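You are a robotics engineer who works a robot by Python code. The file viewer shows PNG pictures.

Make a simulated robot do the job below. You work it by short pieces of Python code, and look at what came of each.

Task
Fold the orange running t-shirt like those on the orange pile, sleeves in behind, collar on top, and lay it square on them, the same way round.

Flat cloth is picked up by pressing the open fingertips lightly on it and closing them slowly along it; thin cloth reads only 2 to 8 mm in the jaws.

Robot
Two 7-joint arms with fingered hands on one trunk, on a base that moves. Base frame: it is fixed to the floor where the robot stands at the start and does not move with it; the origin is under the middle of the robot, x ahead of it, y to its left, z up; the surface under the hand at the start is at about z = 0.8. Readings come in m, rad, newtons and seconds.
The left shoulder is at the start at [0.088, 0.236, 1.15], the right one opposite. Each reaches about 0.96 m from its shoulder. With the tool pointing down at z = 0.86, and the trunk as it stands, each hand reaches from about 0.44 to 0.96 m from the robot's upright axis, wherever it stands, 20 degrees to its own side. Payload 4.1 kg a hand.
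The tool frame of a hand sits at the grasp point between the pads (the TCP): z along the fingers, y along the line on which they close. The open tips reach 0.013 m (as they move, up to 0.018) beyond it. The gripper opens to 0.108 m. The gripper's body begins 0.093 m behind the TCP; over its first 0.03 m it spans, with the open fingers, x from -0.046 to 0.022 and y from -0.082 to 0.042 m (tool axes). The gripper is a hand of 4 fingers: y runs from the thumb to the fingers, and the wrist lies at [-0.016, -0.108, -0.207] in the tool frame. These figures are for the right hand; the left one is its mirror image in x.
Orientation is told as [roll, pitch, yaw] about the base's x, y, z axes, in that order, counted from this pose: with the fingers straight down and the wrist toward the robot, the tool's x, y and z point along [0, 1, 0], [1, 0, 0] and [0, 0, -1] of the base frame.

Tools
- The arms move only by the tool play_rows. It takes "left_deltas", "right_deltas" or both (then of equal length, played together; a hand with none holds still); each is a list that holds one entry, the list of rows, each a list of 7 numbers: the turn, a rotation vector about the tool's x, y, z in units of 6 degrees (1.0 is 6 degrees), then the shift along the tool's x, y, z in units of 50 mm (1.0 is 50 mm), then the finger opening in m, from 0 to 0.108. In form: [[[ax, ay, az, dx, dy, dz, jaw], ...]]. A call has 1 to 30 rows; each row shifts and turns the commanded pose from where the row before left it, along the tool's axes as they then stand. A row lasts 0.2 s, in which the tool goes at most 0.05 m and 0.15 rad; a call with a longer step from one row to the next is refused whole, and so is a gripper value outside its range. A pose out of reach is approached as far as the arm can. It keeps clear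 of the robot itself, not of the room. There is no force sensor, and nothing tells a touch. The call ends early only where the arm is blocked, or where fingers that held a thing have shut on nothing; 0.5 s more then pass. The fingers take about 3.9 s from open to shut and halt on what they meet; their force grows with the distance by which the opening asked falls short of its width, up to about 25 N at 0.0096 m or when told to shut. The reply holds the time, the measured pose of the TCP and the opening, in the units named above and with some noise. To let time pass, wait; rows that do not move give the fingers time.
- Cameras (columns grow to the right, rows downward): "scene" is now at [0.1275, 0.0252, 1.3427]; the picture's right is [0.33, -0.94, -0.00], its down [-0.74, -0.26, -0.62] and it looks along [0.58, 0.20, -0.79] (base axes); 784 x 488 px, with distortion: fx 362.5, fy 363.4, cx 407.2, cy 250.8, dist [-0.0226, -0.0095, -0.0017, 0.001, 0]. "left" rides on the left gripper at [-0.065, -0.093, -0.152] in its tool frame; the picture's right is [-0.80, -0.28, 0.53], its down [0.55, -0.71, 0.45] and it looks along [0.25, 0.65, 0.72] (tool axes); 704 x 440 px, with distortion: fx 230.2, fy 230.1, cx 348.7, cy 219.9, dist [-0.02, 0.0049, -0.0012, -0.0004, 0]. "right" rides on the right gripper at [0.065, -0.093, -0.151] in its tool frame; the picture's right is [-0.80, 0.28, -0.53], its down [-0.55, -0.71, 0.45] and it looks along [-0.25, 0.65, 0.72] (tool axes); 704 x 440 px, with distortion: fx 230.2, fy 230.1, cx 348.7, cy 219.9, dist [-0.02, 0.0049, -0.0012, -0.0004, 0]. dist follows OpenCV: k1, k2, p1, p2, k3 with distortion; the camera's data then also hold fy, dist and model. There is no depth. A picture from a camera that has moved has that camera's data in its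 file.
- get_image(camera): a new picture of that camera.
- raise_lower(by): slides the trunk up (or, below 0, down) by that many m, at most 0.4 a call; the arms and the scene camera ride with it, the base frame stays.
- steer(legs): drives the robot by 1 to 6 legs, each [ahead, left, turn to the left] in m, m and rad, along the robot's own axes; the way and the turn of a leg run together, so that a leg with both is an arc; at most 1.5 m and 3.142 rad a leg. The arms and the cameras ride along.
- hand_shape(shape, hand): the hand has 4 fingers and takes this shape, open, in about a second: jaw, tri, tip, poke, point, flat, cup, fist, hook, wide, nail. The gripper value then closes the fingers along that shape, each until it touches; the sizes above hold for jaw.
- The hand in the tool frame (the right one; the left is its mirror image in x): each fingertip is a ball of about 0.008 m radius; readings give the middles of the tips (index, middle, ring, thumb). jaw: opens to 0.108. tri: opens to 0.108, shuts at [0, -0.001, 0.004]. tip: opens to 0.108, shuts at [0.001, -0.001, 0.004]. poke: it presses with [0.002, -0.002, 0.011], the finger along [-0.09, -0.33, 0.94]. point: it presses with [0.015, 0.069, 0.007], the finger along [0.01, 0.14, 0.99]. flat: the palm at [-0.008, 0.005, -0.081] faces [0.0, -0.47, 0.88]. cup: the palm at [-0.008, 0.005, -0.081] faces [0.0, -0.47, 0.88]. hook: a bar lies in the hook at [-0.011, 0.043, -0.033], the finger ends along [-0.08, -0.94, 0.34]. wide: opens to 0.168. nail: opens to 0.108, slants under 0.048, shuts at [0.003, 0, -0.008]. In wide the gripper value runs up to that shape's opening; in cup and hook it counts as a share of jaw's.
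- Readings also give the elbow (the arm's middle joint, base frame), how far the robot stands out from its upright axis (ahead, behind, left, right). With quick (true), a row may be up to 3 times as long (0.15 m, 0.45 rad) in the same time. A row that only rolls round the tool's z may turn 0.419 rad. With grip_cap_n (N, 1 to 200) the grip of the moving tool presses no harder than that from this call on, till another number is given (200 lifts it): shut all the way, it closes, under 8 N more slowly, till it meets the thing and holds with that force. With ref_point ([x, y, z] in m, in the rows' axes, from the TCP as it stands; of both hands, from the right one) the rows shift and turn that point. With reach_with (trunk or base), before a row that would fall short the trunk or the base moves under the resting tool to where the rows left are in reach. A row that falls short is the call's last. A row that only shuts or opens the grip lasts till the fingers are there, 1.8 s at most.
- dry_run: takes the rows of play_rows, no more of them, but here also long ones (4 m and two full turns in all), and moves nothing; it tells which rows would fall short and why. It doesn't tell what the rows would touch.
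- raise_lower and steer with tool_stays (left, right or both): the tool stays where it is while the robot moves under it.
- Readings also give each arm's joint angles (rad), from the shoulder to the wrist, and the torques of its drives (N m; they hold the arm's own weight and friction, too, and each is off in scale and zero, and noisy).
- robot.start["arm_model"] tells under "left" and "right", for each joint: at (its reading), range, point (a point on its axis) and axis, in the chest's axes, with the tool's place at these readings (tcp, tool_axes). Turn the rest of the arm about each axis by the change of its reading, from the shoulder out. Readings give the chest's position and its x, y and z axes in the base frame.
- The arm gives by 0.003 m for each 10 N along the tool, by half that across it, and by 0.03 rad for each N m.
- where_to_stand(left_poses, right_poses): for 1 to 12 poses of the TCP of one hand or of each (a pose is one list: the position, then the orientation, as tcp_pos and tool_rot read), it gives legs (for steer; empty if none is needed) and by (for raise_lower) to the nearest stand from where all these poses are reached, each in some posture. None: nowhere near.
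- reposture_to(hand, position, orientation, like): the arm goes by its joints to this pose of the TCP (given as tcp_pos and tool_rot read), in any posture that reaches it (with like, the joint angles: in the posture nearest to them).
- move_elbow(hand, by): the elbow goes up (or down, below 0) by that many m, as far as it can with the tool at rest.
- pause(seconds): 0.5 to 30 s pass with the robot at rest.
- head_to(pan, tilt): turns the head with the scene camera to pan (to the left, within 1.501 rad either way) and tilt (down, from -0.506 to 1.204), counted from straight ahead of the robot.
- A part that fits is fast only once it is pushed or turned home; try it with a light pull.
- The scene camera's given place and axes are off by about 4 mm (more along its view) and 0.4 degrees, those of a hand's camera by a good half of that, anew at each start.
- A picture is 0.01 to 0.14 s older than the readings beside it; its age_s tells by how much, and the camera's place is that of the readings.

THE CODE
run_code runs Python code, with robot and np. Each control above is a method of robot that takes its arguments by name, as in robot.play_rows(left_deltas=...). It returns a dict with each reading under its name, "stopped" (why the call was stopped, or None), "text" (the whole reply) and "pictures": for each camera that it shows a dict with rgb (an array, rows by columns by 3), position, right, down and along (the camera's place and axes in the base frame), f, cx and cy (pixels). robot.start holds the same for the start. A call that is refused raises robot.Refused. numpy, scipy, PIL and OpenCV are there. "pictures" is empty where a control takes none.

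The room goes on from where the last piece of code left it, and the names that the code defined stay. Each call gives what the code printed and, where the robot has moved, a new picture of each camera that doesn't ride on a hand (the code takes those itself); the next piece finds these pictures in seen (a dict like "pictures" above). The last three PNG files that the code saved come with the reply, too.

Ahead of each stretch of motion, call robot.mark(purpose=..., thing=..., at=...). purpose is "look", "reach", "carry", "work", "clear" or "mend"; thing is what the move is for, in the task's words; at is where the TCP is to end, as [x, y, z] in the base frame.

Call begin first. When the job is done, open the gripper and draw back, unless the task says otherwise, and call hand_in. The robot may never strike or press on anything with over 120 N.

Request:
begin()

```text
The code runs in /workdir/runs/start0.
time: 0.0
left_tcp_pos: [0.6198, 0.2622, 1.0496]
left_tool_rot: [0.0, 0.0, 0.0]
left_grip_width: 0.1076
left_shape: jaw
left_fingertips: [[-0.0089, 0.0609, 0.0041], [0.0103, 0.0604, 0.0047], [0.0274, 0.0612, -0.0003], [0.0075, -0.0615, 0.0021]]
left_joint angles: [1.014, 1.152, -0.641, 2.213, 1.063, -1.632, 1.119]
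left_joint torques: [18.52, 9.21, 7.82, -1.18, -1.37, 0.66, 0.33]
left_elbow: [0.328, 0.535, 1.118]
right_tcp_pos: [0.5881, -0.1823, 1.0152]
right_tool_rot: [0.0, 0.002, 0.0]
right_grip_width: 0.108
right_shape: jaw
right_fingertips: [[0.0084, 0.0611, 0.0038], [-0.0101, 0.0622, 0.0043], [-0.0278, 0.0622, -0.0004], [-0.0074, -0.0611, 0.002]]
right_joint angles: [1.098, 1.005, -0.599, 1.997, -2.114, 1.702, -2.161]
right_joint torques: [18.4, 11.11, 11.1, 2.25, 0.18, -0.62, 0.03]
right_elbow: [0.371, -0.494, 1.111]
trunk travel left (down, up): [-0.647, 0.293]
robot x, y, heading: [0.0005, 0.0018, 0.002]
stands out: [0.7, 0.29, 0.61, 0.57]
chest position: [0.0047, 0.0003, 1.14]
chest axes: [[1.0, 0.0, -0.0041], [0.0, 1.0, -0.0002], [0.0041, 0.0002, 1.0]]
head pan, tilt: [0.333, 0.904]
at 0 s; pictures: scene
```

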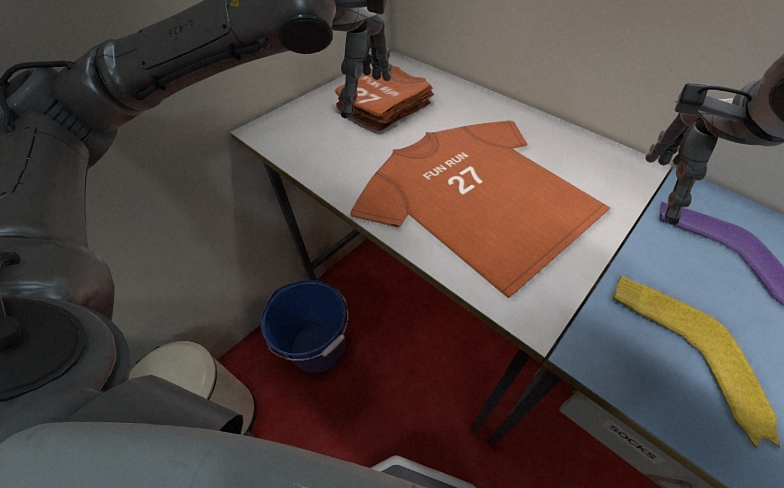

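```python
import cv2, pickle
from PIL import Image
print(robot.start.keys())
P={}
for c in ['scene','left','right']:
    r=robot.get_image(camera=c)
    P[c]=r['pictures'][c]
    print(c,{k:v for k,v in P[c].items() if k!='rgb'})
    im=Image.fromarray(P[c]['rgb'])
    im=im.resize((im.width*2,im.height*2),Image.LANCZOS)
    im.save(f'{c}0.png')
print(robot.start['arm_model'])
print(r['text'])
```

```text
dict_keys(['stopped', 'text', 'time', 'left_tcp_pos', 'left_tool_rot', 'left_grip_width', 'left_shape', 'left_fingertips', 'left_joint angles', 'left_joint torques', 'left_elbow', 'right_tcp_pos', 'right_tool_rot', 'right_grip_width', 'right_shape', 'right_fingertips', 'right_joint angles', 'right_joint torques', 'right_elbow', 'trunk travel left (down, up)', 'robot x, y, heading', 'stands out', 'chest position', 'chest axes', 'head pan, tilt', 'pictures', 'arm_model'])
scene {'position': array([0.1275, 0.0252, 1.3427]), 'right': array([ 0.3274, -0.9449, -0.0011]), 'down': array([-0.7446, -0.2573, -0.6159]), 'along': array([ 0.5817,  0.2025, -0.7878]), 'f': 362.5, 'cx': 407.2, 'cy': 250.8, 'fy': 363.4, 'dist': array([-0.0226, -0.0095, -0.0017,  0.001 ,  0.    ]), 'model': 'radial', 'age_s': 0.049}
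left {'position': array([0.528 , 0.1977, 1.2009]), 'right': array([-0.2817, -0.7991, -0.5312]), 'down': array([-0.7085,  0.5466, -0.4464]), 'along': array([ 0.6471,  0.2506, -0.7201]), 'f': 230.2, 'cx': 348.7, 'cy': 219.9, 'fy': 230.1, 'dist': array([-0.02  ,  0.0049, -0.0012, -0.0004,  0.    ]), 'model': 'radial', 'age_s': 0.043}
right {'position': array([ 0.495 , -0.118 ,  1.1672]), 'right': array([ 0.2868, -0.7968,  0.532 ]), 'down': array([-0.7054, -0.5513, -0.4454]), 'along': array([ 0.6483, -0.2475, -0.7202]), 'f': 230.2, 'cx': 348.7, 'cy': 219.9, 'fy': 230.1, 'dist': array([-0.02  ,  0.0049, -0.0012, -0.0004,  0.    ]), 'model': 'radial', 'age_s': 0.023}
{'left': {'at': [1.01456, 1.15192, -0.64106, 2.21255, 1.06203, -1.63188, 1.11945], 'range': [[-1.15192, 2.96706], [-0.40143, 2.56563], [-2.56563, 2.56563], [0.03491, 2.51327], [-2.86234, 2.86234], [-2.00713, 2.00713], [-3.00197, 3.00197]], 'point': [[0.0653, 0.1654, 0.0006], [0.0837, 0.2359, 0.0105], [0.148, 0.3303, -0.0018], [0.3233, 0.5346, -0.0208], [0.3853, 0.4509, 0.0154], [0.5013, 0.2777, 0.1212], [0.5347, 0.2777, 0.0775]], 'axis': [[0.0012, -0.9553, -0.2957], [0.5247, -0.2512, 0.8134], [-0.5597, -0.8218, 0.1073], [0.2003, -0.2598, -0.9447], [-0.3091, 0.8982, -0.3125], [-0.7144, -0.4362, -0.5472], [-0.6077, -0.0008, 0.7941]], 'slides': [False, False, False, False, False, False, False], 'tcp': [0.6111, 0.2617, -0.085], 'tool_axes': [[-0.0006, 1.0, 0.0006], [1.0, 0.0006, 0.0074], [0.0074, 0.0006, -1.0]]}, 'right': {'at': [1.09799, 1.00548, -0.5983, 1.99596, -2.11324, 1.70239, -2.15984], 'range': [[-1.15192, 2.96706], [-0.40143, 2.56563], [-2.56563, 2.56563], [0.03491, 2.51327], [-2.86234, 2.86234], [-2.00713, 2.00713], [-3.00197, 3.00197]], 'point': [[0.0653, -0.1659, 0.0005], [0.0846, -0.236, 0.0119], [0.1625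, -0.3189, -0.0038], [0.3664, -0.4942, -0.0273], [0.4328, -0.4203, 0.0207], [0.47, -0.1991, 0.0864], [0.5034, -0.1991, 0.0427]], 'axis': [[-0.0012, -0.9554, 0.2953], [-0.4518, -0.2629, -0.8525], [0.6784, -0.7218, -0.137], [-0.2242, -0.3809, 0.897], [0.3576, 0.8241, 0.4393], [-0.6607, 0.5557, -0.5046], [0.6074, 0.0007, -0.7944]], 'slides': [False, False, False, False, False, False, False], 'tcp': [0.5796, -0.1827, -0.1198], 'tool_axes': [[-0.0004, 1.0, 0.0006], [1.0, 0.0004, 0.007], [0.007, 0.0006, -1.0]]}}
taken
at 0 s; pictures: scene0.png, left0.png, right0.png
```

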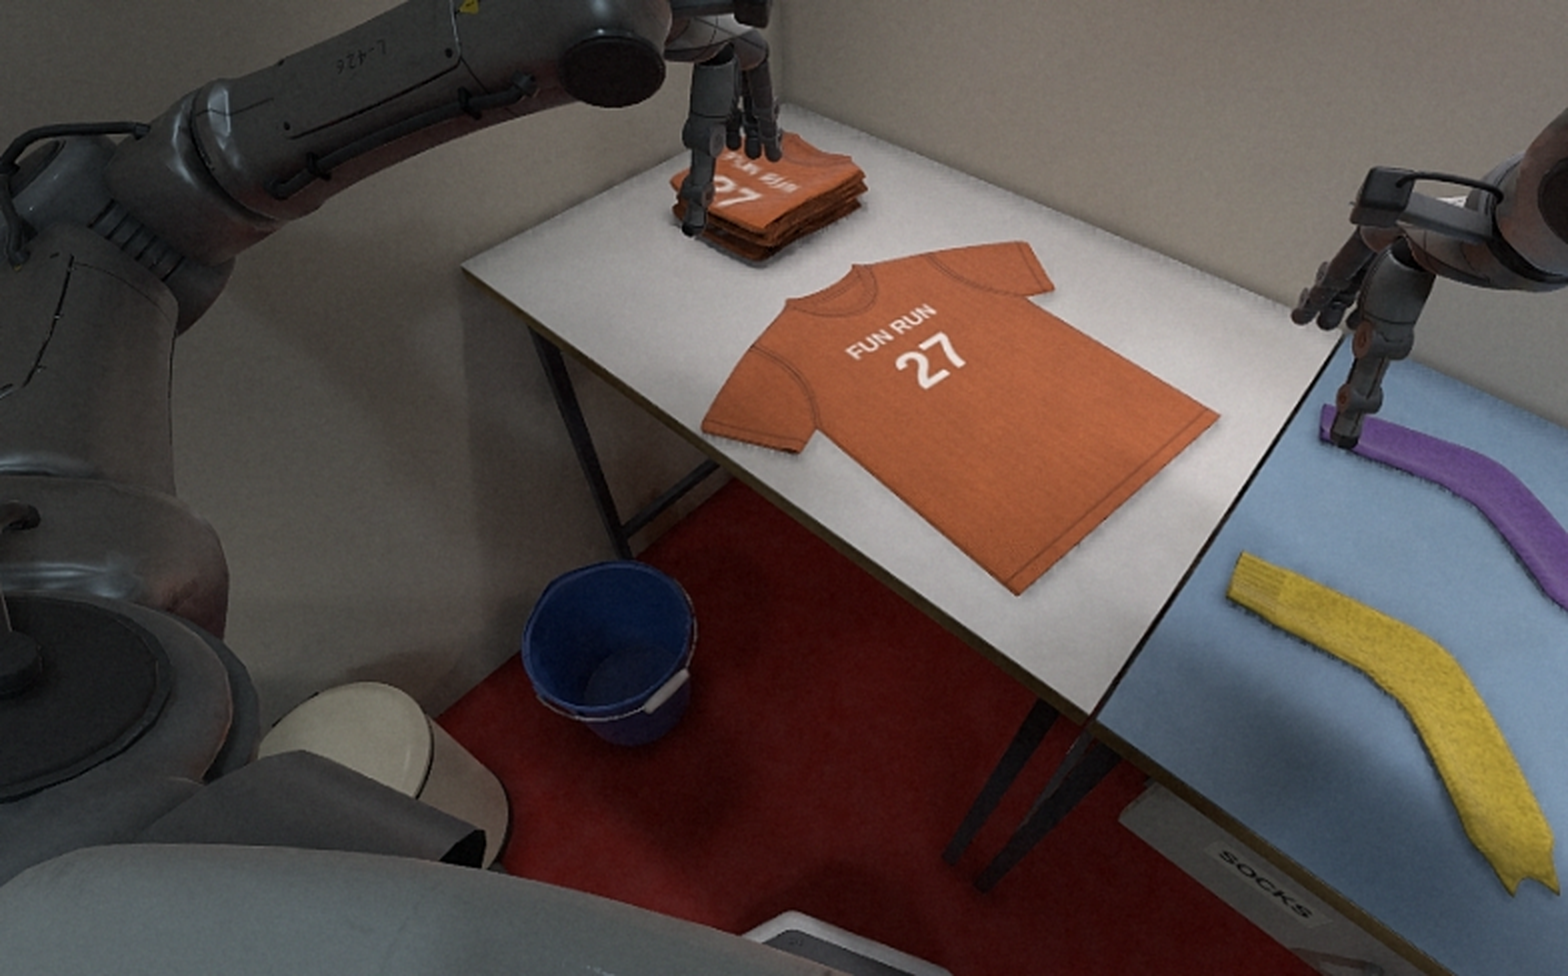

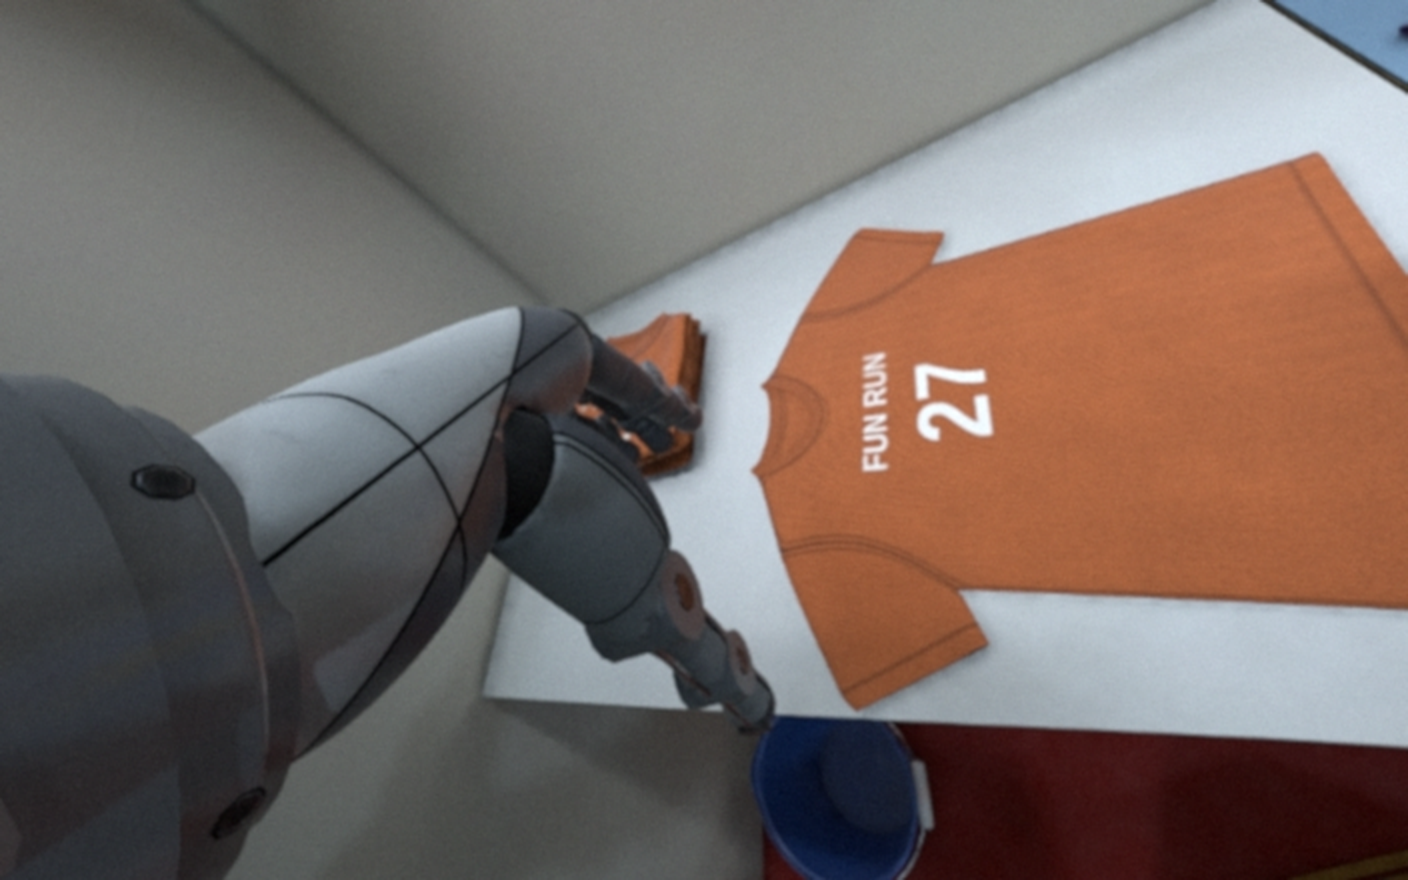

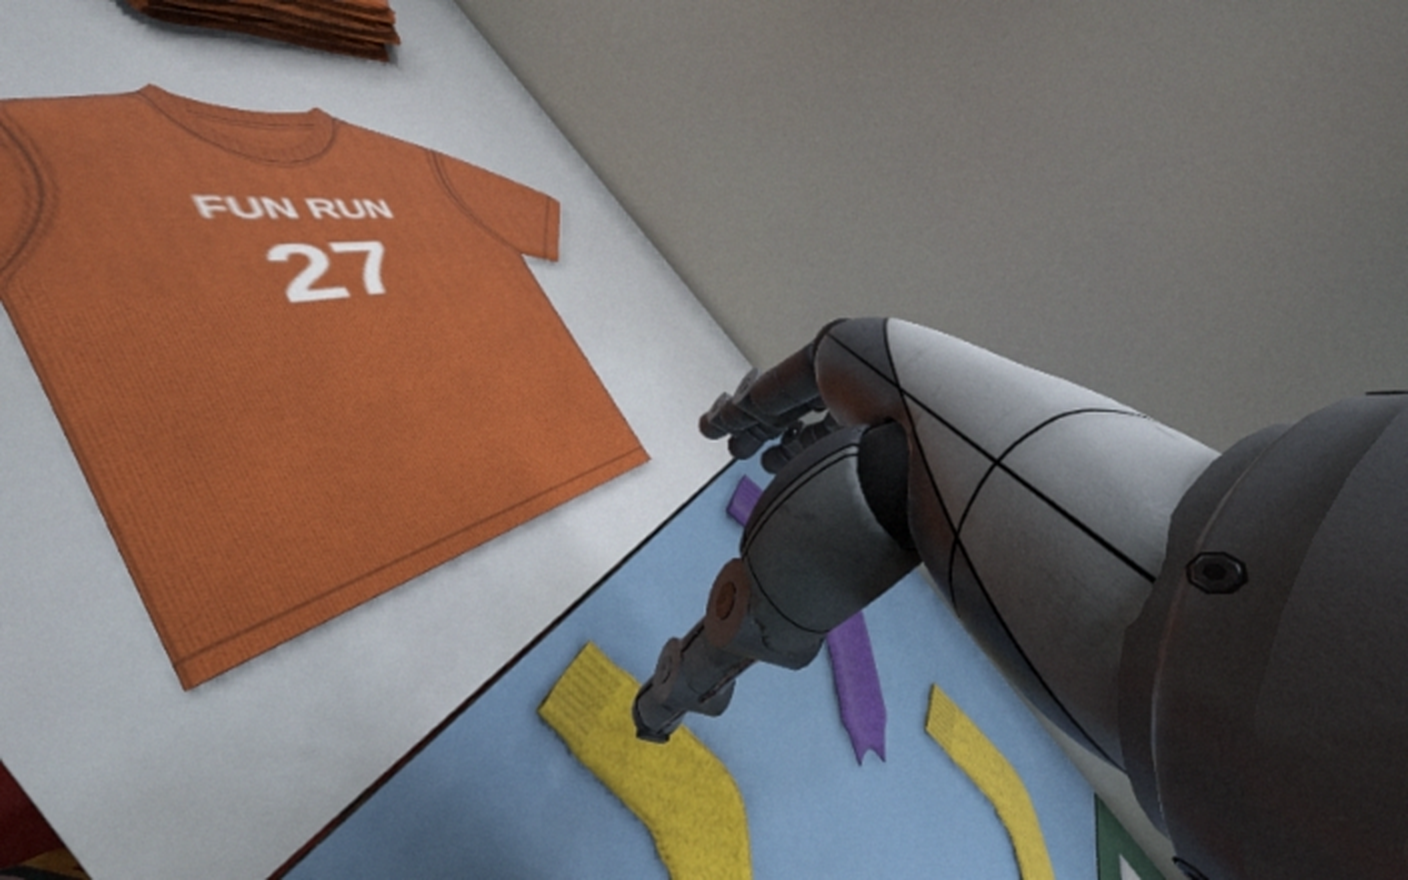

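```python
def Kof(p): return np.array([[p['f'],0,p['cx']],[0,p['fy'],p['cy']],[0,0,1.]])
def Rof(p): return np.array([p['right'],p['down'],p['along']])
def ray(p,u,v):
    n=cv2.undistortPoints(np.array([[[u,v]]],float),Kof(p),np.array(p['dist'],float))[0,0]
    d=Rof(p).T@np.array([n[0],n[1],1.]); return np.array(p['position']),d/np.linalg.norm(d)
def onz(p,u,v,z):
    o,d=ray(p,u,v); return o+d*(z-o[2])/d[2]
def proj(p,X):
    X=np.asarray(X,float).reshape(-1,3)
    c=(X-np.array(p['position']))@Rof(p).T
    x=c[:,0]/c[:,2]; y=c[:,1]/c[:,2]
    k1,k2,p1,p2,k3=p['dist']; r2=x*x+y*y
    s=1+k1*r2+k2*r2**2+k3*r2**3
    xd=x*s+2*p1*x*y+p2*(r2+2*x*x); yd=y*s+p1*(r2+2*y*y)+2*p2*x*y
    uv=np.stack([p['f']*xd+p['cx'],p['fy']*yd+p['cy']],1)
    uv[(c[:,2]<0.01)|(r2>4)]=-1e4
    return uv
def tri(obs):
    A=np.zeros((3,3));b=np.zeros(3);rs=[]
    for p,u,v in obs:
        o,d=ray(p,u,v);M=np.eye(3)-np.outer(d,d);A+=M;b+=M@o;rs.append((o,M))
    X=np.linalg.solve(A,b)
    return X,[round(float(np.linalg.norm(M@(X-o))),4) for o,M in rs]
def ortho(p,z,xr=(0.35,1.15),yr=(-0.3,1.0),res=0.001,grid=True,name=None):
    xs=np.arange(xr[1],xr[0],-res); ys=np.arange(yr[1],yr[0],-res)
    Y,X=np.meshgrid(ys,xs)
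    uv=proj(p,np.stack([X.ravel(),Y.ravel(),np.full(X.size,z)],1)).astype(np.float32)
    im=cv2.remap(p['rgb'],uv[:,0].reshape(X.shape),uv[:,1].reshape(X.shape),cv2.INTER_CUBIC)
    im=np.ascontiguousarray(im)
    if grid:
        ov=im.copy()
        st=0.05
        for x in np.arange(np.ceil(xr[0]/st)*st,xr[1],st):
            r=int(round((xr[1]-x)/res)); cv2.line(ov,(0,r),(im.shape[1],r),(0,255,255),1)
        for y in np.arange(np.ceil(yr[0]/st)*st,yr[1],st):
            c=int(round((yr[1]-y)/res)); cv2.line(ov,(c,0),(c,im.shape[0]),(0,255,255),1)
        im=cv2.addWeighted(im,0.75,ov,0.25,0)
        for x in np.arange(np.ceil(xr[0]/st)*st,xr[1],st):
            r=int(round((xr[1]-x)/res)); cv2.putText(im,f'{x:.2f}',(2,r-2),0,0.4,(255,255,0),1)
        for y in np.arange(np.ceil(yr[0]/st)*st,yr[1],st):
            c=int(round((yr[1]-y)/res)); cv2.putText(im,f'{y:.2f}',(c+1,12),0,0.4,(255,255,0),1)
    if name: Image.fromarray(im).save(name)
    return im
S,L,R=P['scene'],P['left'],P['right']
h=lambda p,u,v:(p,(u-.5)/2,(v-.5)/2)
pts={
'hem near':[h(S,1018,595),h(R,187,690)],
'hem far':[h(S,1220,414),h(R,650,460),h(L,1320,153)],
'far sleeve top':[h(S,1026,241),h(R,559,201),h(L,860,229)],
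'far sleeve bot':[h(S,1054,289),h(R,557,261),h(L,944,233)],
'far armpit':[h(S,1027,297),h(R,523,255),h(L,932,264)],
'neck far':[h(S,855,264),h(R,317,108),h(L,763,385)],
'neck near':[h(S,788,299),h(R,152,85),h(L,753,470)],
'near sleeve top':[h(S,702,431),h(L,858,710)],
'near sleeve bot':[h(S,800,453),h(L,988,644)],
'near armpit':[h(S,817,428),h(L,960,590)],
'table corner':[h(S,462,265),h(L,483,695)],
}
for k,o in pts.items():
    X,e=tri(o); print(k,X.round(4),e, onz(*o[0],0.8).round(4))
ortho(S,0.8,name='oS.png');ortho(L,0.8,name='oL.png');ortho(R,0.8,name='oR.png');
```

```text
hem near [ 0.4808 -0.0361  0.8104] [0.003, 0.003] [ 0.4893 -0.0347  0.8   ]
hem far [ 0.7611 -0.1989  0.8128] [0.0038, 0.0045, 0.0015] [ 0.7787 -0.2011  0.8   ]
far sleeve top [1.0139 0.0405 0.8091] [0.0036, 0.0037, 0.0016] [1.0335 0.0437 0.8   ]
far sleeve bot [ 0.9217 -0.0081  0.8101] [0.0036, 0.0044, 0.0026] [ 0.9397 -0.0055  0.8   ]
far armpit [0.9009 0.0209 0.8053] [0.0035, 0.0037, 0.0013] [0.9124 0.0237 0.8   ]
neck far [0.8928 0.2365 0.8089] [0.0027, 0.003, 0.0013] [0.9092 0.2425 0.8   ]
neck near [0.8014 0.2913 0.8076] [0.0027, 0.0024, 0.002] [0.8131 0.2982 0.8   ]
near sleeve top [0.5702 0.2978 0.8097] [0.0021, 0.0021] [0.5778 0.305  0.8   ]
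near sleeve bot [0.5737 0.1946 0.8109] [0.0013, 0.0013] [0.5823 0.1992 0.8   ]
near armpit [0.6111 0.1895 0.8112] [0.0016, 0.0016] [0.6204 0.1944 0.8   ]
table corner [0.7409 0.717  0.8024] [0.0015, 0.0015] [0.7449 0.7224 0.8   ]
at 0 s; pictures: oS.png, oL.png, oR.png
```

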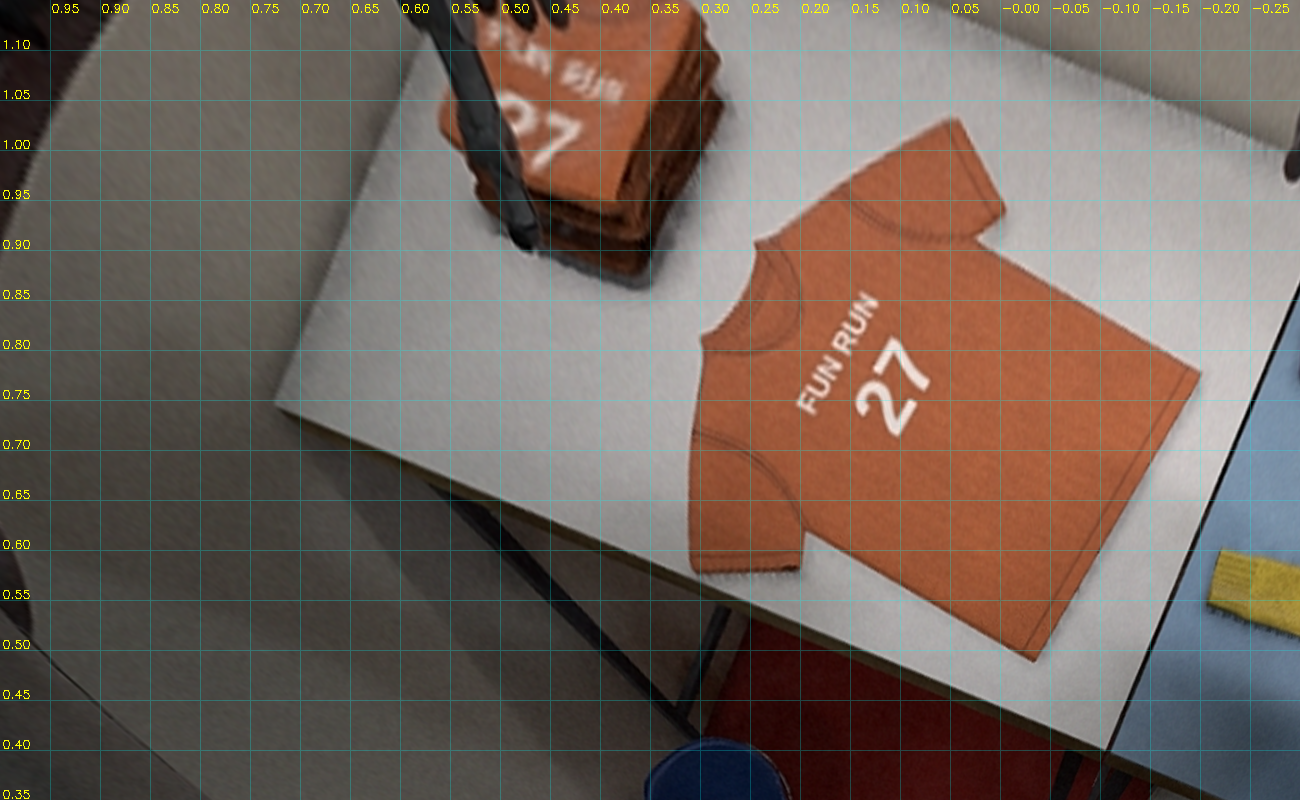

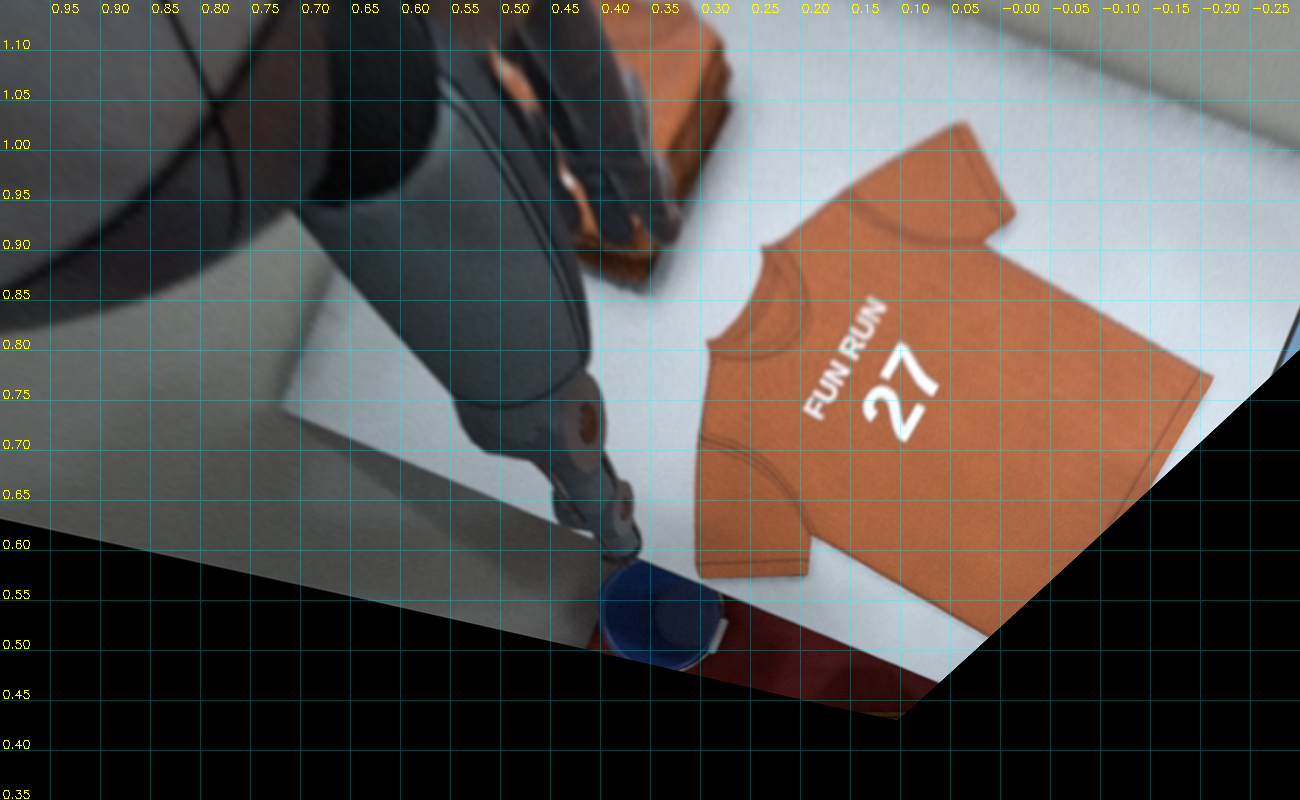

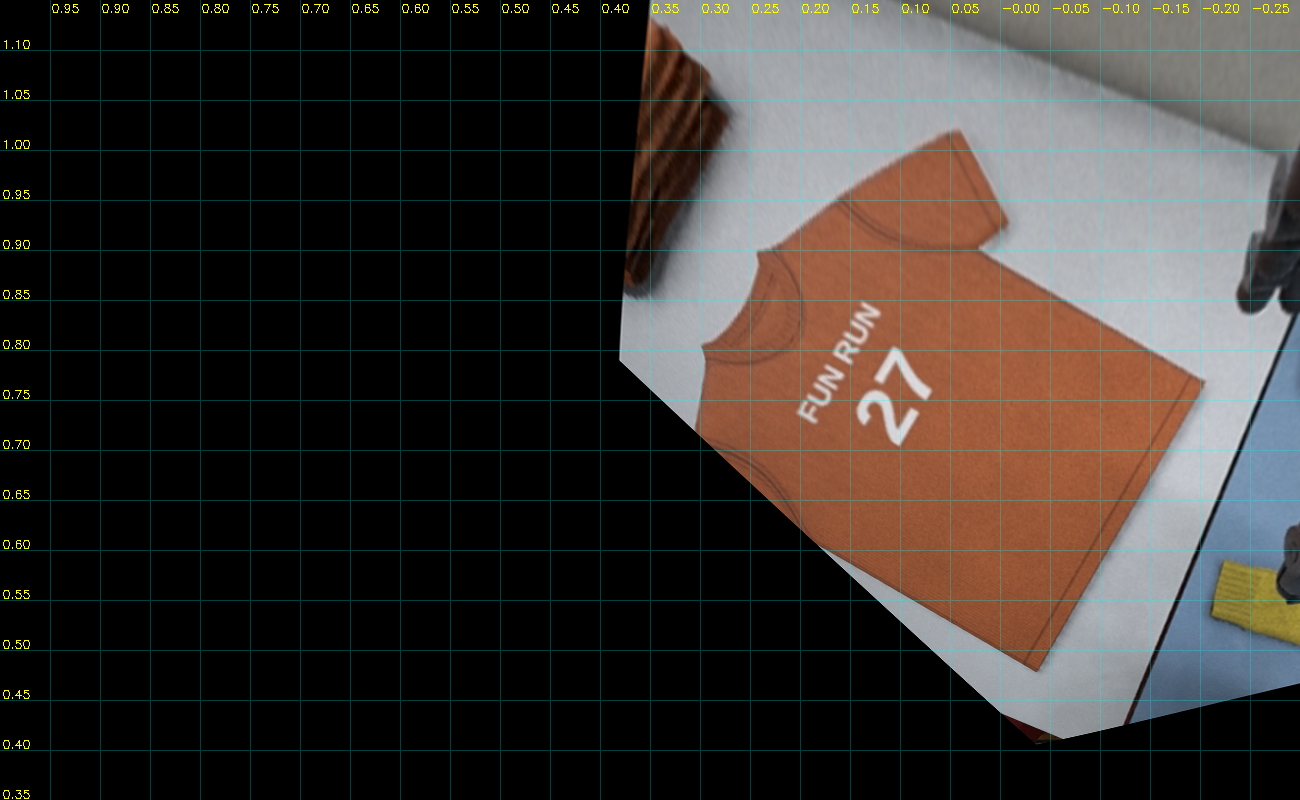

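```python
def crop(p,x0,y0,x1,y1,s,name,gamma=1.0):
    a=p['rgb'][y0:y1,x0:x1].astype(float)/255
    a=(a**gamma*255).astype(np.uint8)
    im=Image.fromarray(a).resize(((x1-x0)*s,(y1-y0)*s),Image.BICUBIC); im.save(name)
def avgpic(c,n=8):
    ps=[robot.get_image(camera=c)['pictures'][c] for i in range(n)]
    p=dict(ps[-1]); p['rgb']=np.mean([q['rgb'].astype(float) for q in ps],0).round().astype(np.uint8); return p
S=avgpic('scene');L=avgpic('left');R=avgpic('right')
crop(S,320,50,450,145,10,'c1.png',0.7)
crop(L,270,140,380,250,9,'c2.png',0.7)
crop(R,40,0,220,60,8,'c3.png',0.7)
```

```text
at 0 s; pictures: c1.png, c2.png, c3.png
```

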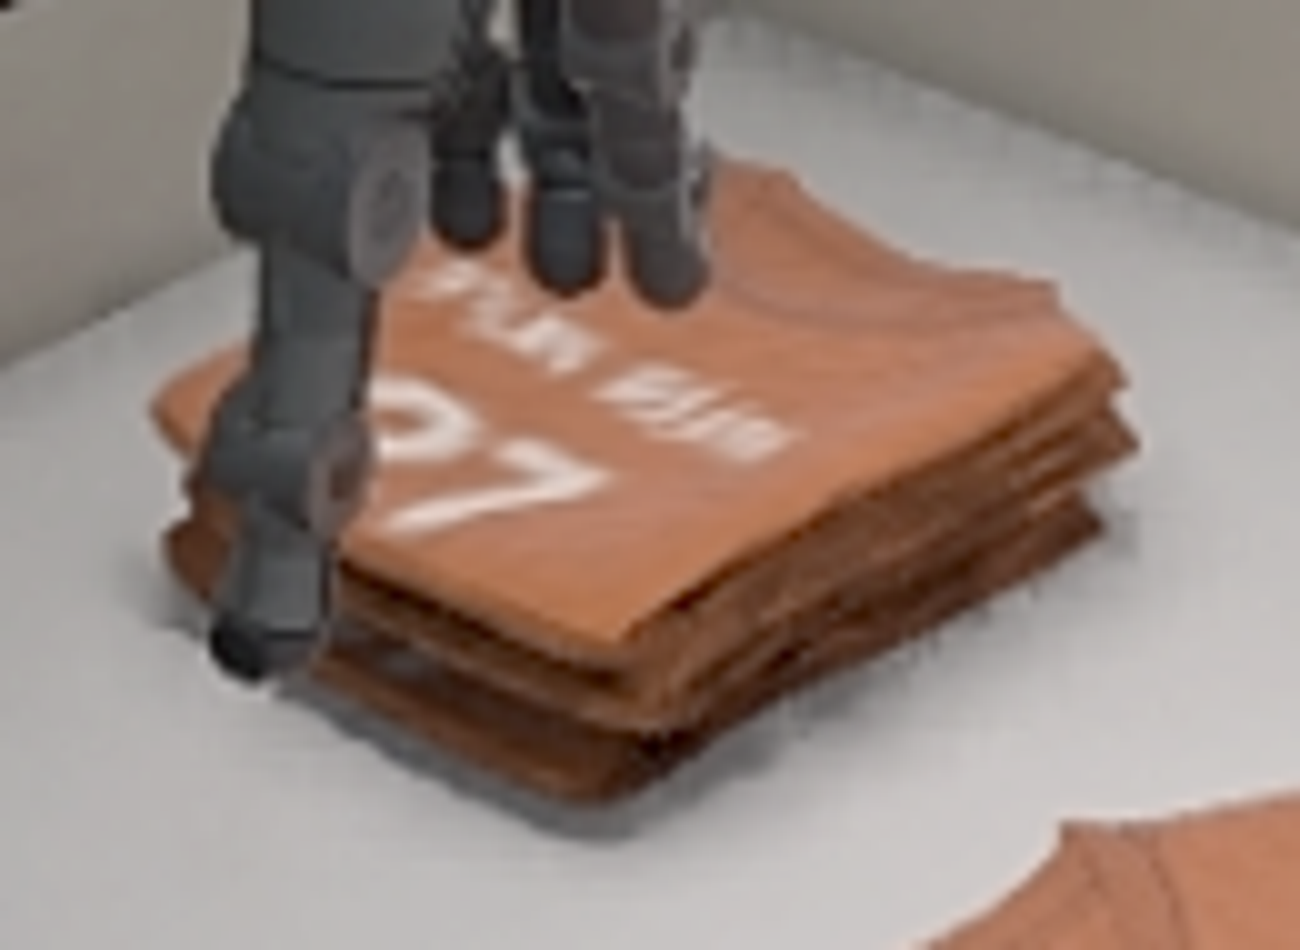

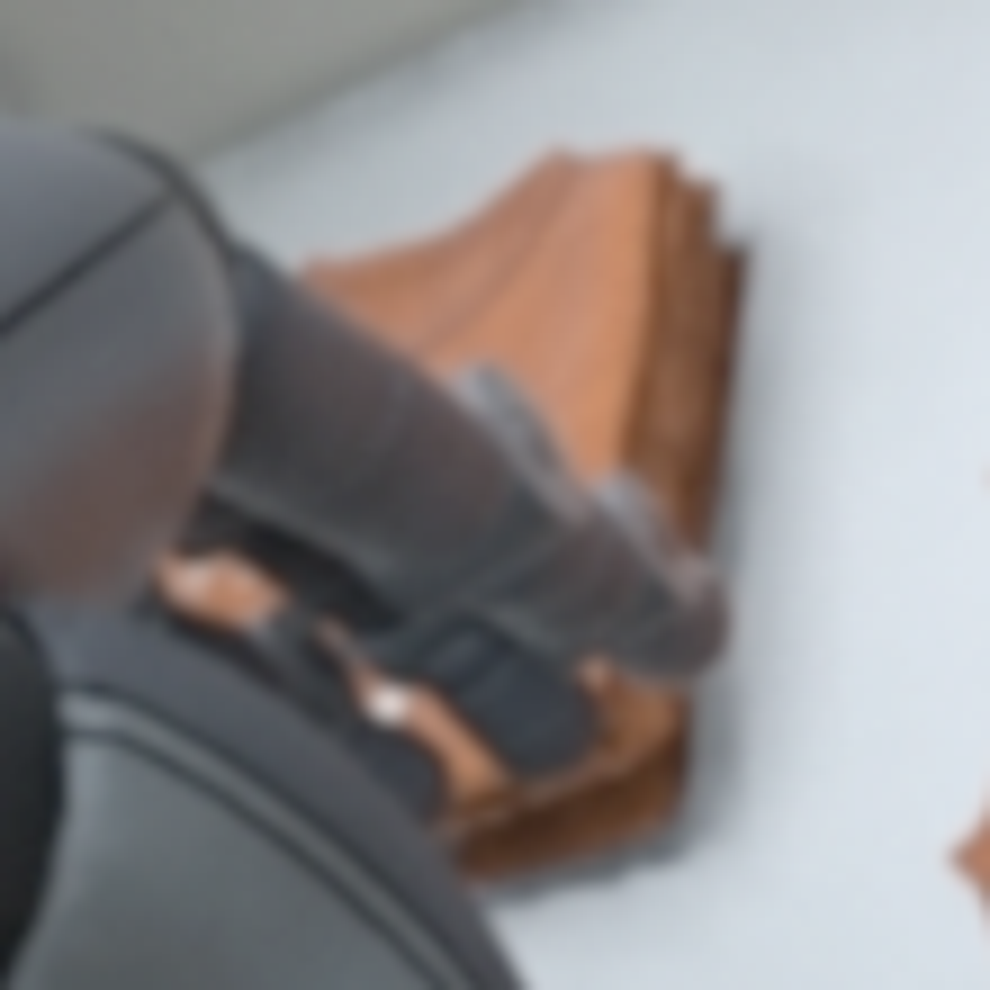

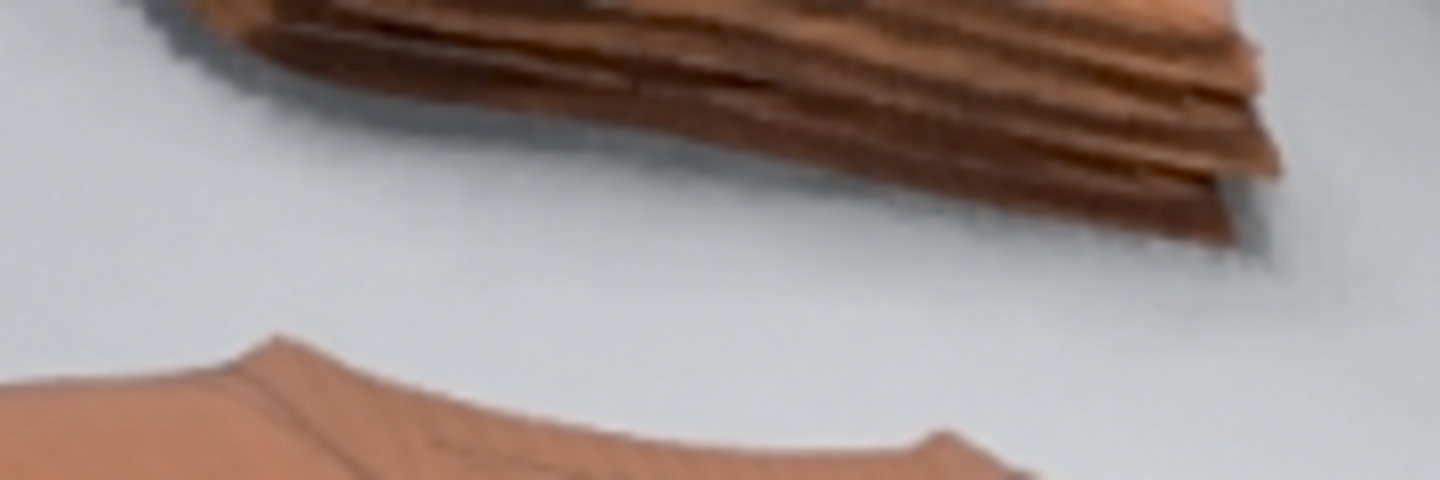

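```python
s_=lambda u,v:(S,320+u/10-.5,50+v/10-.5)
l_=lambda u,v:(L,270+u/9-.5,140+v/9-.5)
r_=lambda u,v:(R,40+u/8-.5,v/8-.5)
for k,o in {'neckR':[s_(1055,285),l_(555,150)],'neckL':[s_(785,170),l_(305,268)],'shR':[s_(1095,345),l_(655,155)],
 'botR':[s_(1105,525),l_(748,250),r_(1235,248)],'midR':[s_(1140,445),l_(718,190),r_(1280,175)]}.items():
    print(k,*tri(o))
ortho(S,0.855,xr=(0.78,1.15),yr=(0.2,0.6),res=0.0004,name='o1.png');
ortho(S,0.806,xr=(0.35,1.35),yr=(-0.4,0.8),name='o2.png');
```

```text
neckR [1.04993973 0.29468696 0.86492713] [0.0006, 0.0006]
neckL [1.07730208 0.38192546 0.86990696] [0.0002, 0.0002]
shR [0.98916885 0.26524032 0.88345603] [0.0013, 0.0013]
botR [1.03045917 0.26983309 0.80685965] [0.0043, 0.0027, 0.0049]
midR [1.03933212 0.26500744 0.8266481 ] [0.0033, 0.0009, 0.0032]
at 0 s; pictures: o1.png, o2.png
```

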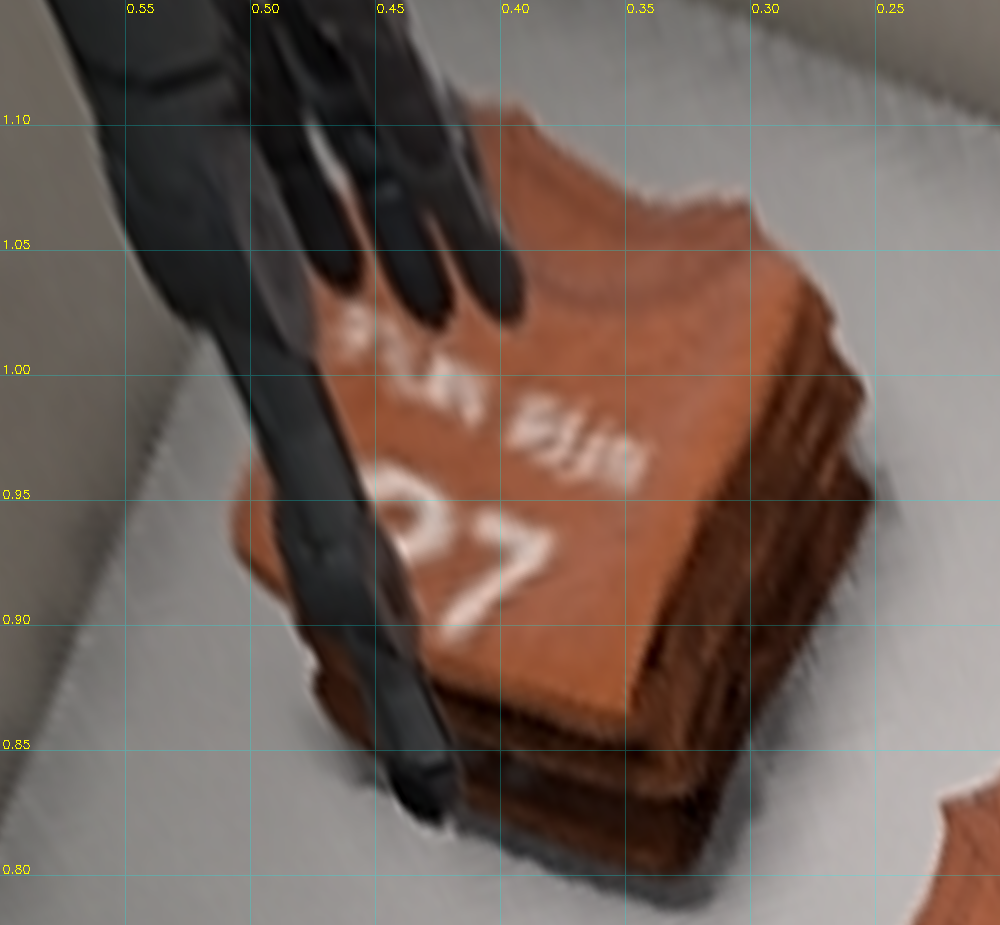

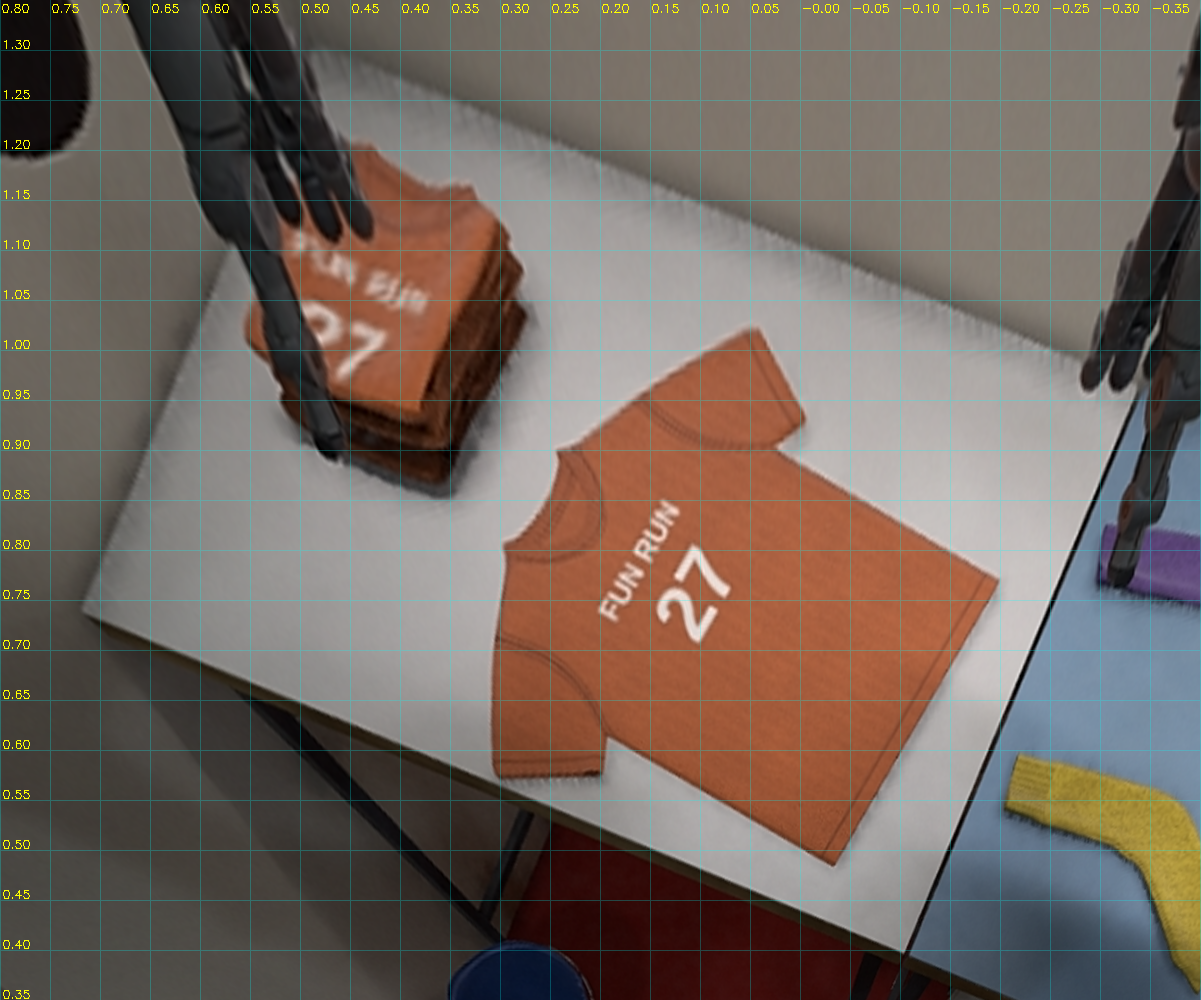

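```python
T0=np.array([0.397,-0.105]); th=np.radians(-22.6)
U=np.array([np.cos(th),np.sin(th)]); V=np.array([-np.sin(th),np.cos(th)])
def uv(X): X=np.asarray(X)[...,:2]-T0; return np.stack([X@U,X@V],-1)
def xy(u,v): return T0+u*U+v*V
for k,(a,b,z) in {'wallfloor1':(440,715,0),'wallfloor2':(520,655,0),'wallfloor3':(730,482,0),'bucket base':(630,742,0),'bucket rim':(610,640,0.25),'bin base':(510,820,0),'bin top':(350,745,0.3),
  'thing':(790,912,0.0),'thing.25':(790,912,0.25),'leg':(945,862,0),'leg2':(982,890,0),'tableBL':(785,103,0.803),'tableBR':(1345,330,0.803),'tableFL':(462,265,0.803),'tableFR':(1090,716,0.803),'socks':(1120,820,0.25)}.items():
    X=onz(S,a/2,b/2,z); print(k,X.round(3),uv(X).round(3))
print('robot',uv([0,0]))
crop(S,100,230,620,488,3,'c1.png',0.55)
crop(R,0,20,340,360,4,'c2.png',0.9)
crop(S,220,0,460,150,6,'c3.png',0.6)
```

```text
wallfloor1 [0.389 0.883 0.   ] [-0.387  0.909]
wallfloor2 [0.55  0.806 0.   ] [-0.209  0.9  ]
wallfloor3 [1.109 0.582 0.   ] [0.393 0.907]
bucket base [ 0.466  0.51  -0.   ] [-0.173  0.595]
bucket rim [0.546 0.533 0.25 ] [-0.108  0.646]
bin base [ 0.269  0.646 -0.   ] [-0.407  0.644]
bin top [0.246 0.789 0.3  ] [-0.483  0.768]
thing [0.299 0.129 0.   ] [-0.181  0.178]
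thing.25 [0.267 0.11  0.25 ] [-0.203  0.148]
leg [ 0.456 -0.094  0.   ] [0.051 0.032]
leg2 [ 0.434 -0.163  0.   ] [ 0.056 -0.039]
tableBL [1.306 0.487 0.803] [0.612 0.895]
tableBR [ 0.971 -0.343  0.803] [0.621 0.001]
tableFL [0.741 0.717 0.803] [0.001 0.891]
tableFR [ 0.397 -0.105  0.803] [ 0. -0.]
socks [ 0.53  -0.298  0.25 ] [ 0.197 -0.127]
robot [-0.40686547 -0.05562817]
at 0 s; pictures: c1.png, c2.png, c3.png
```

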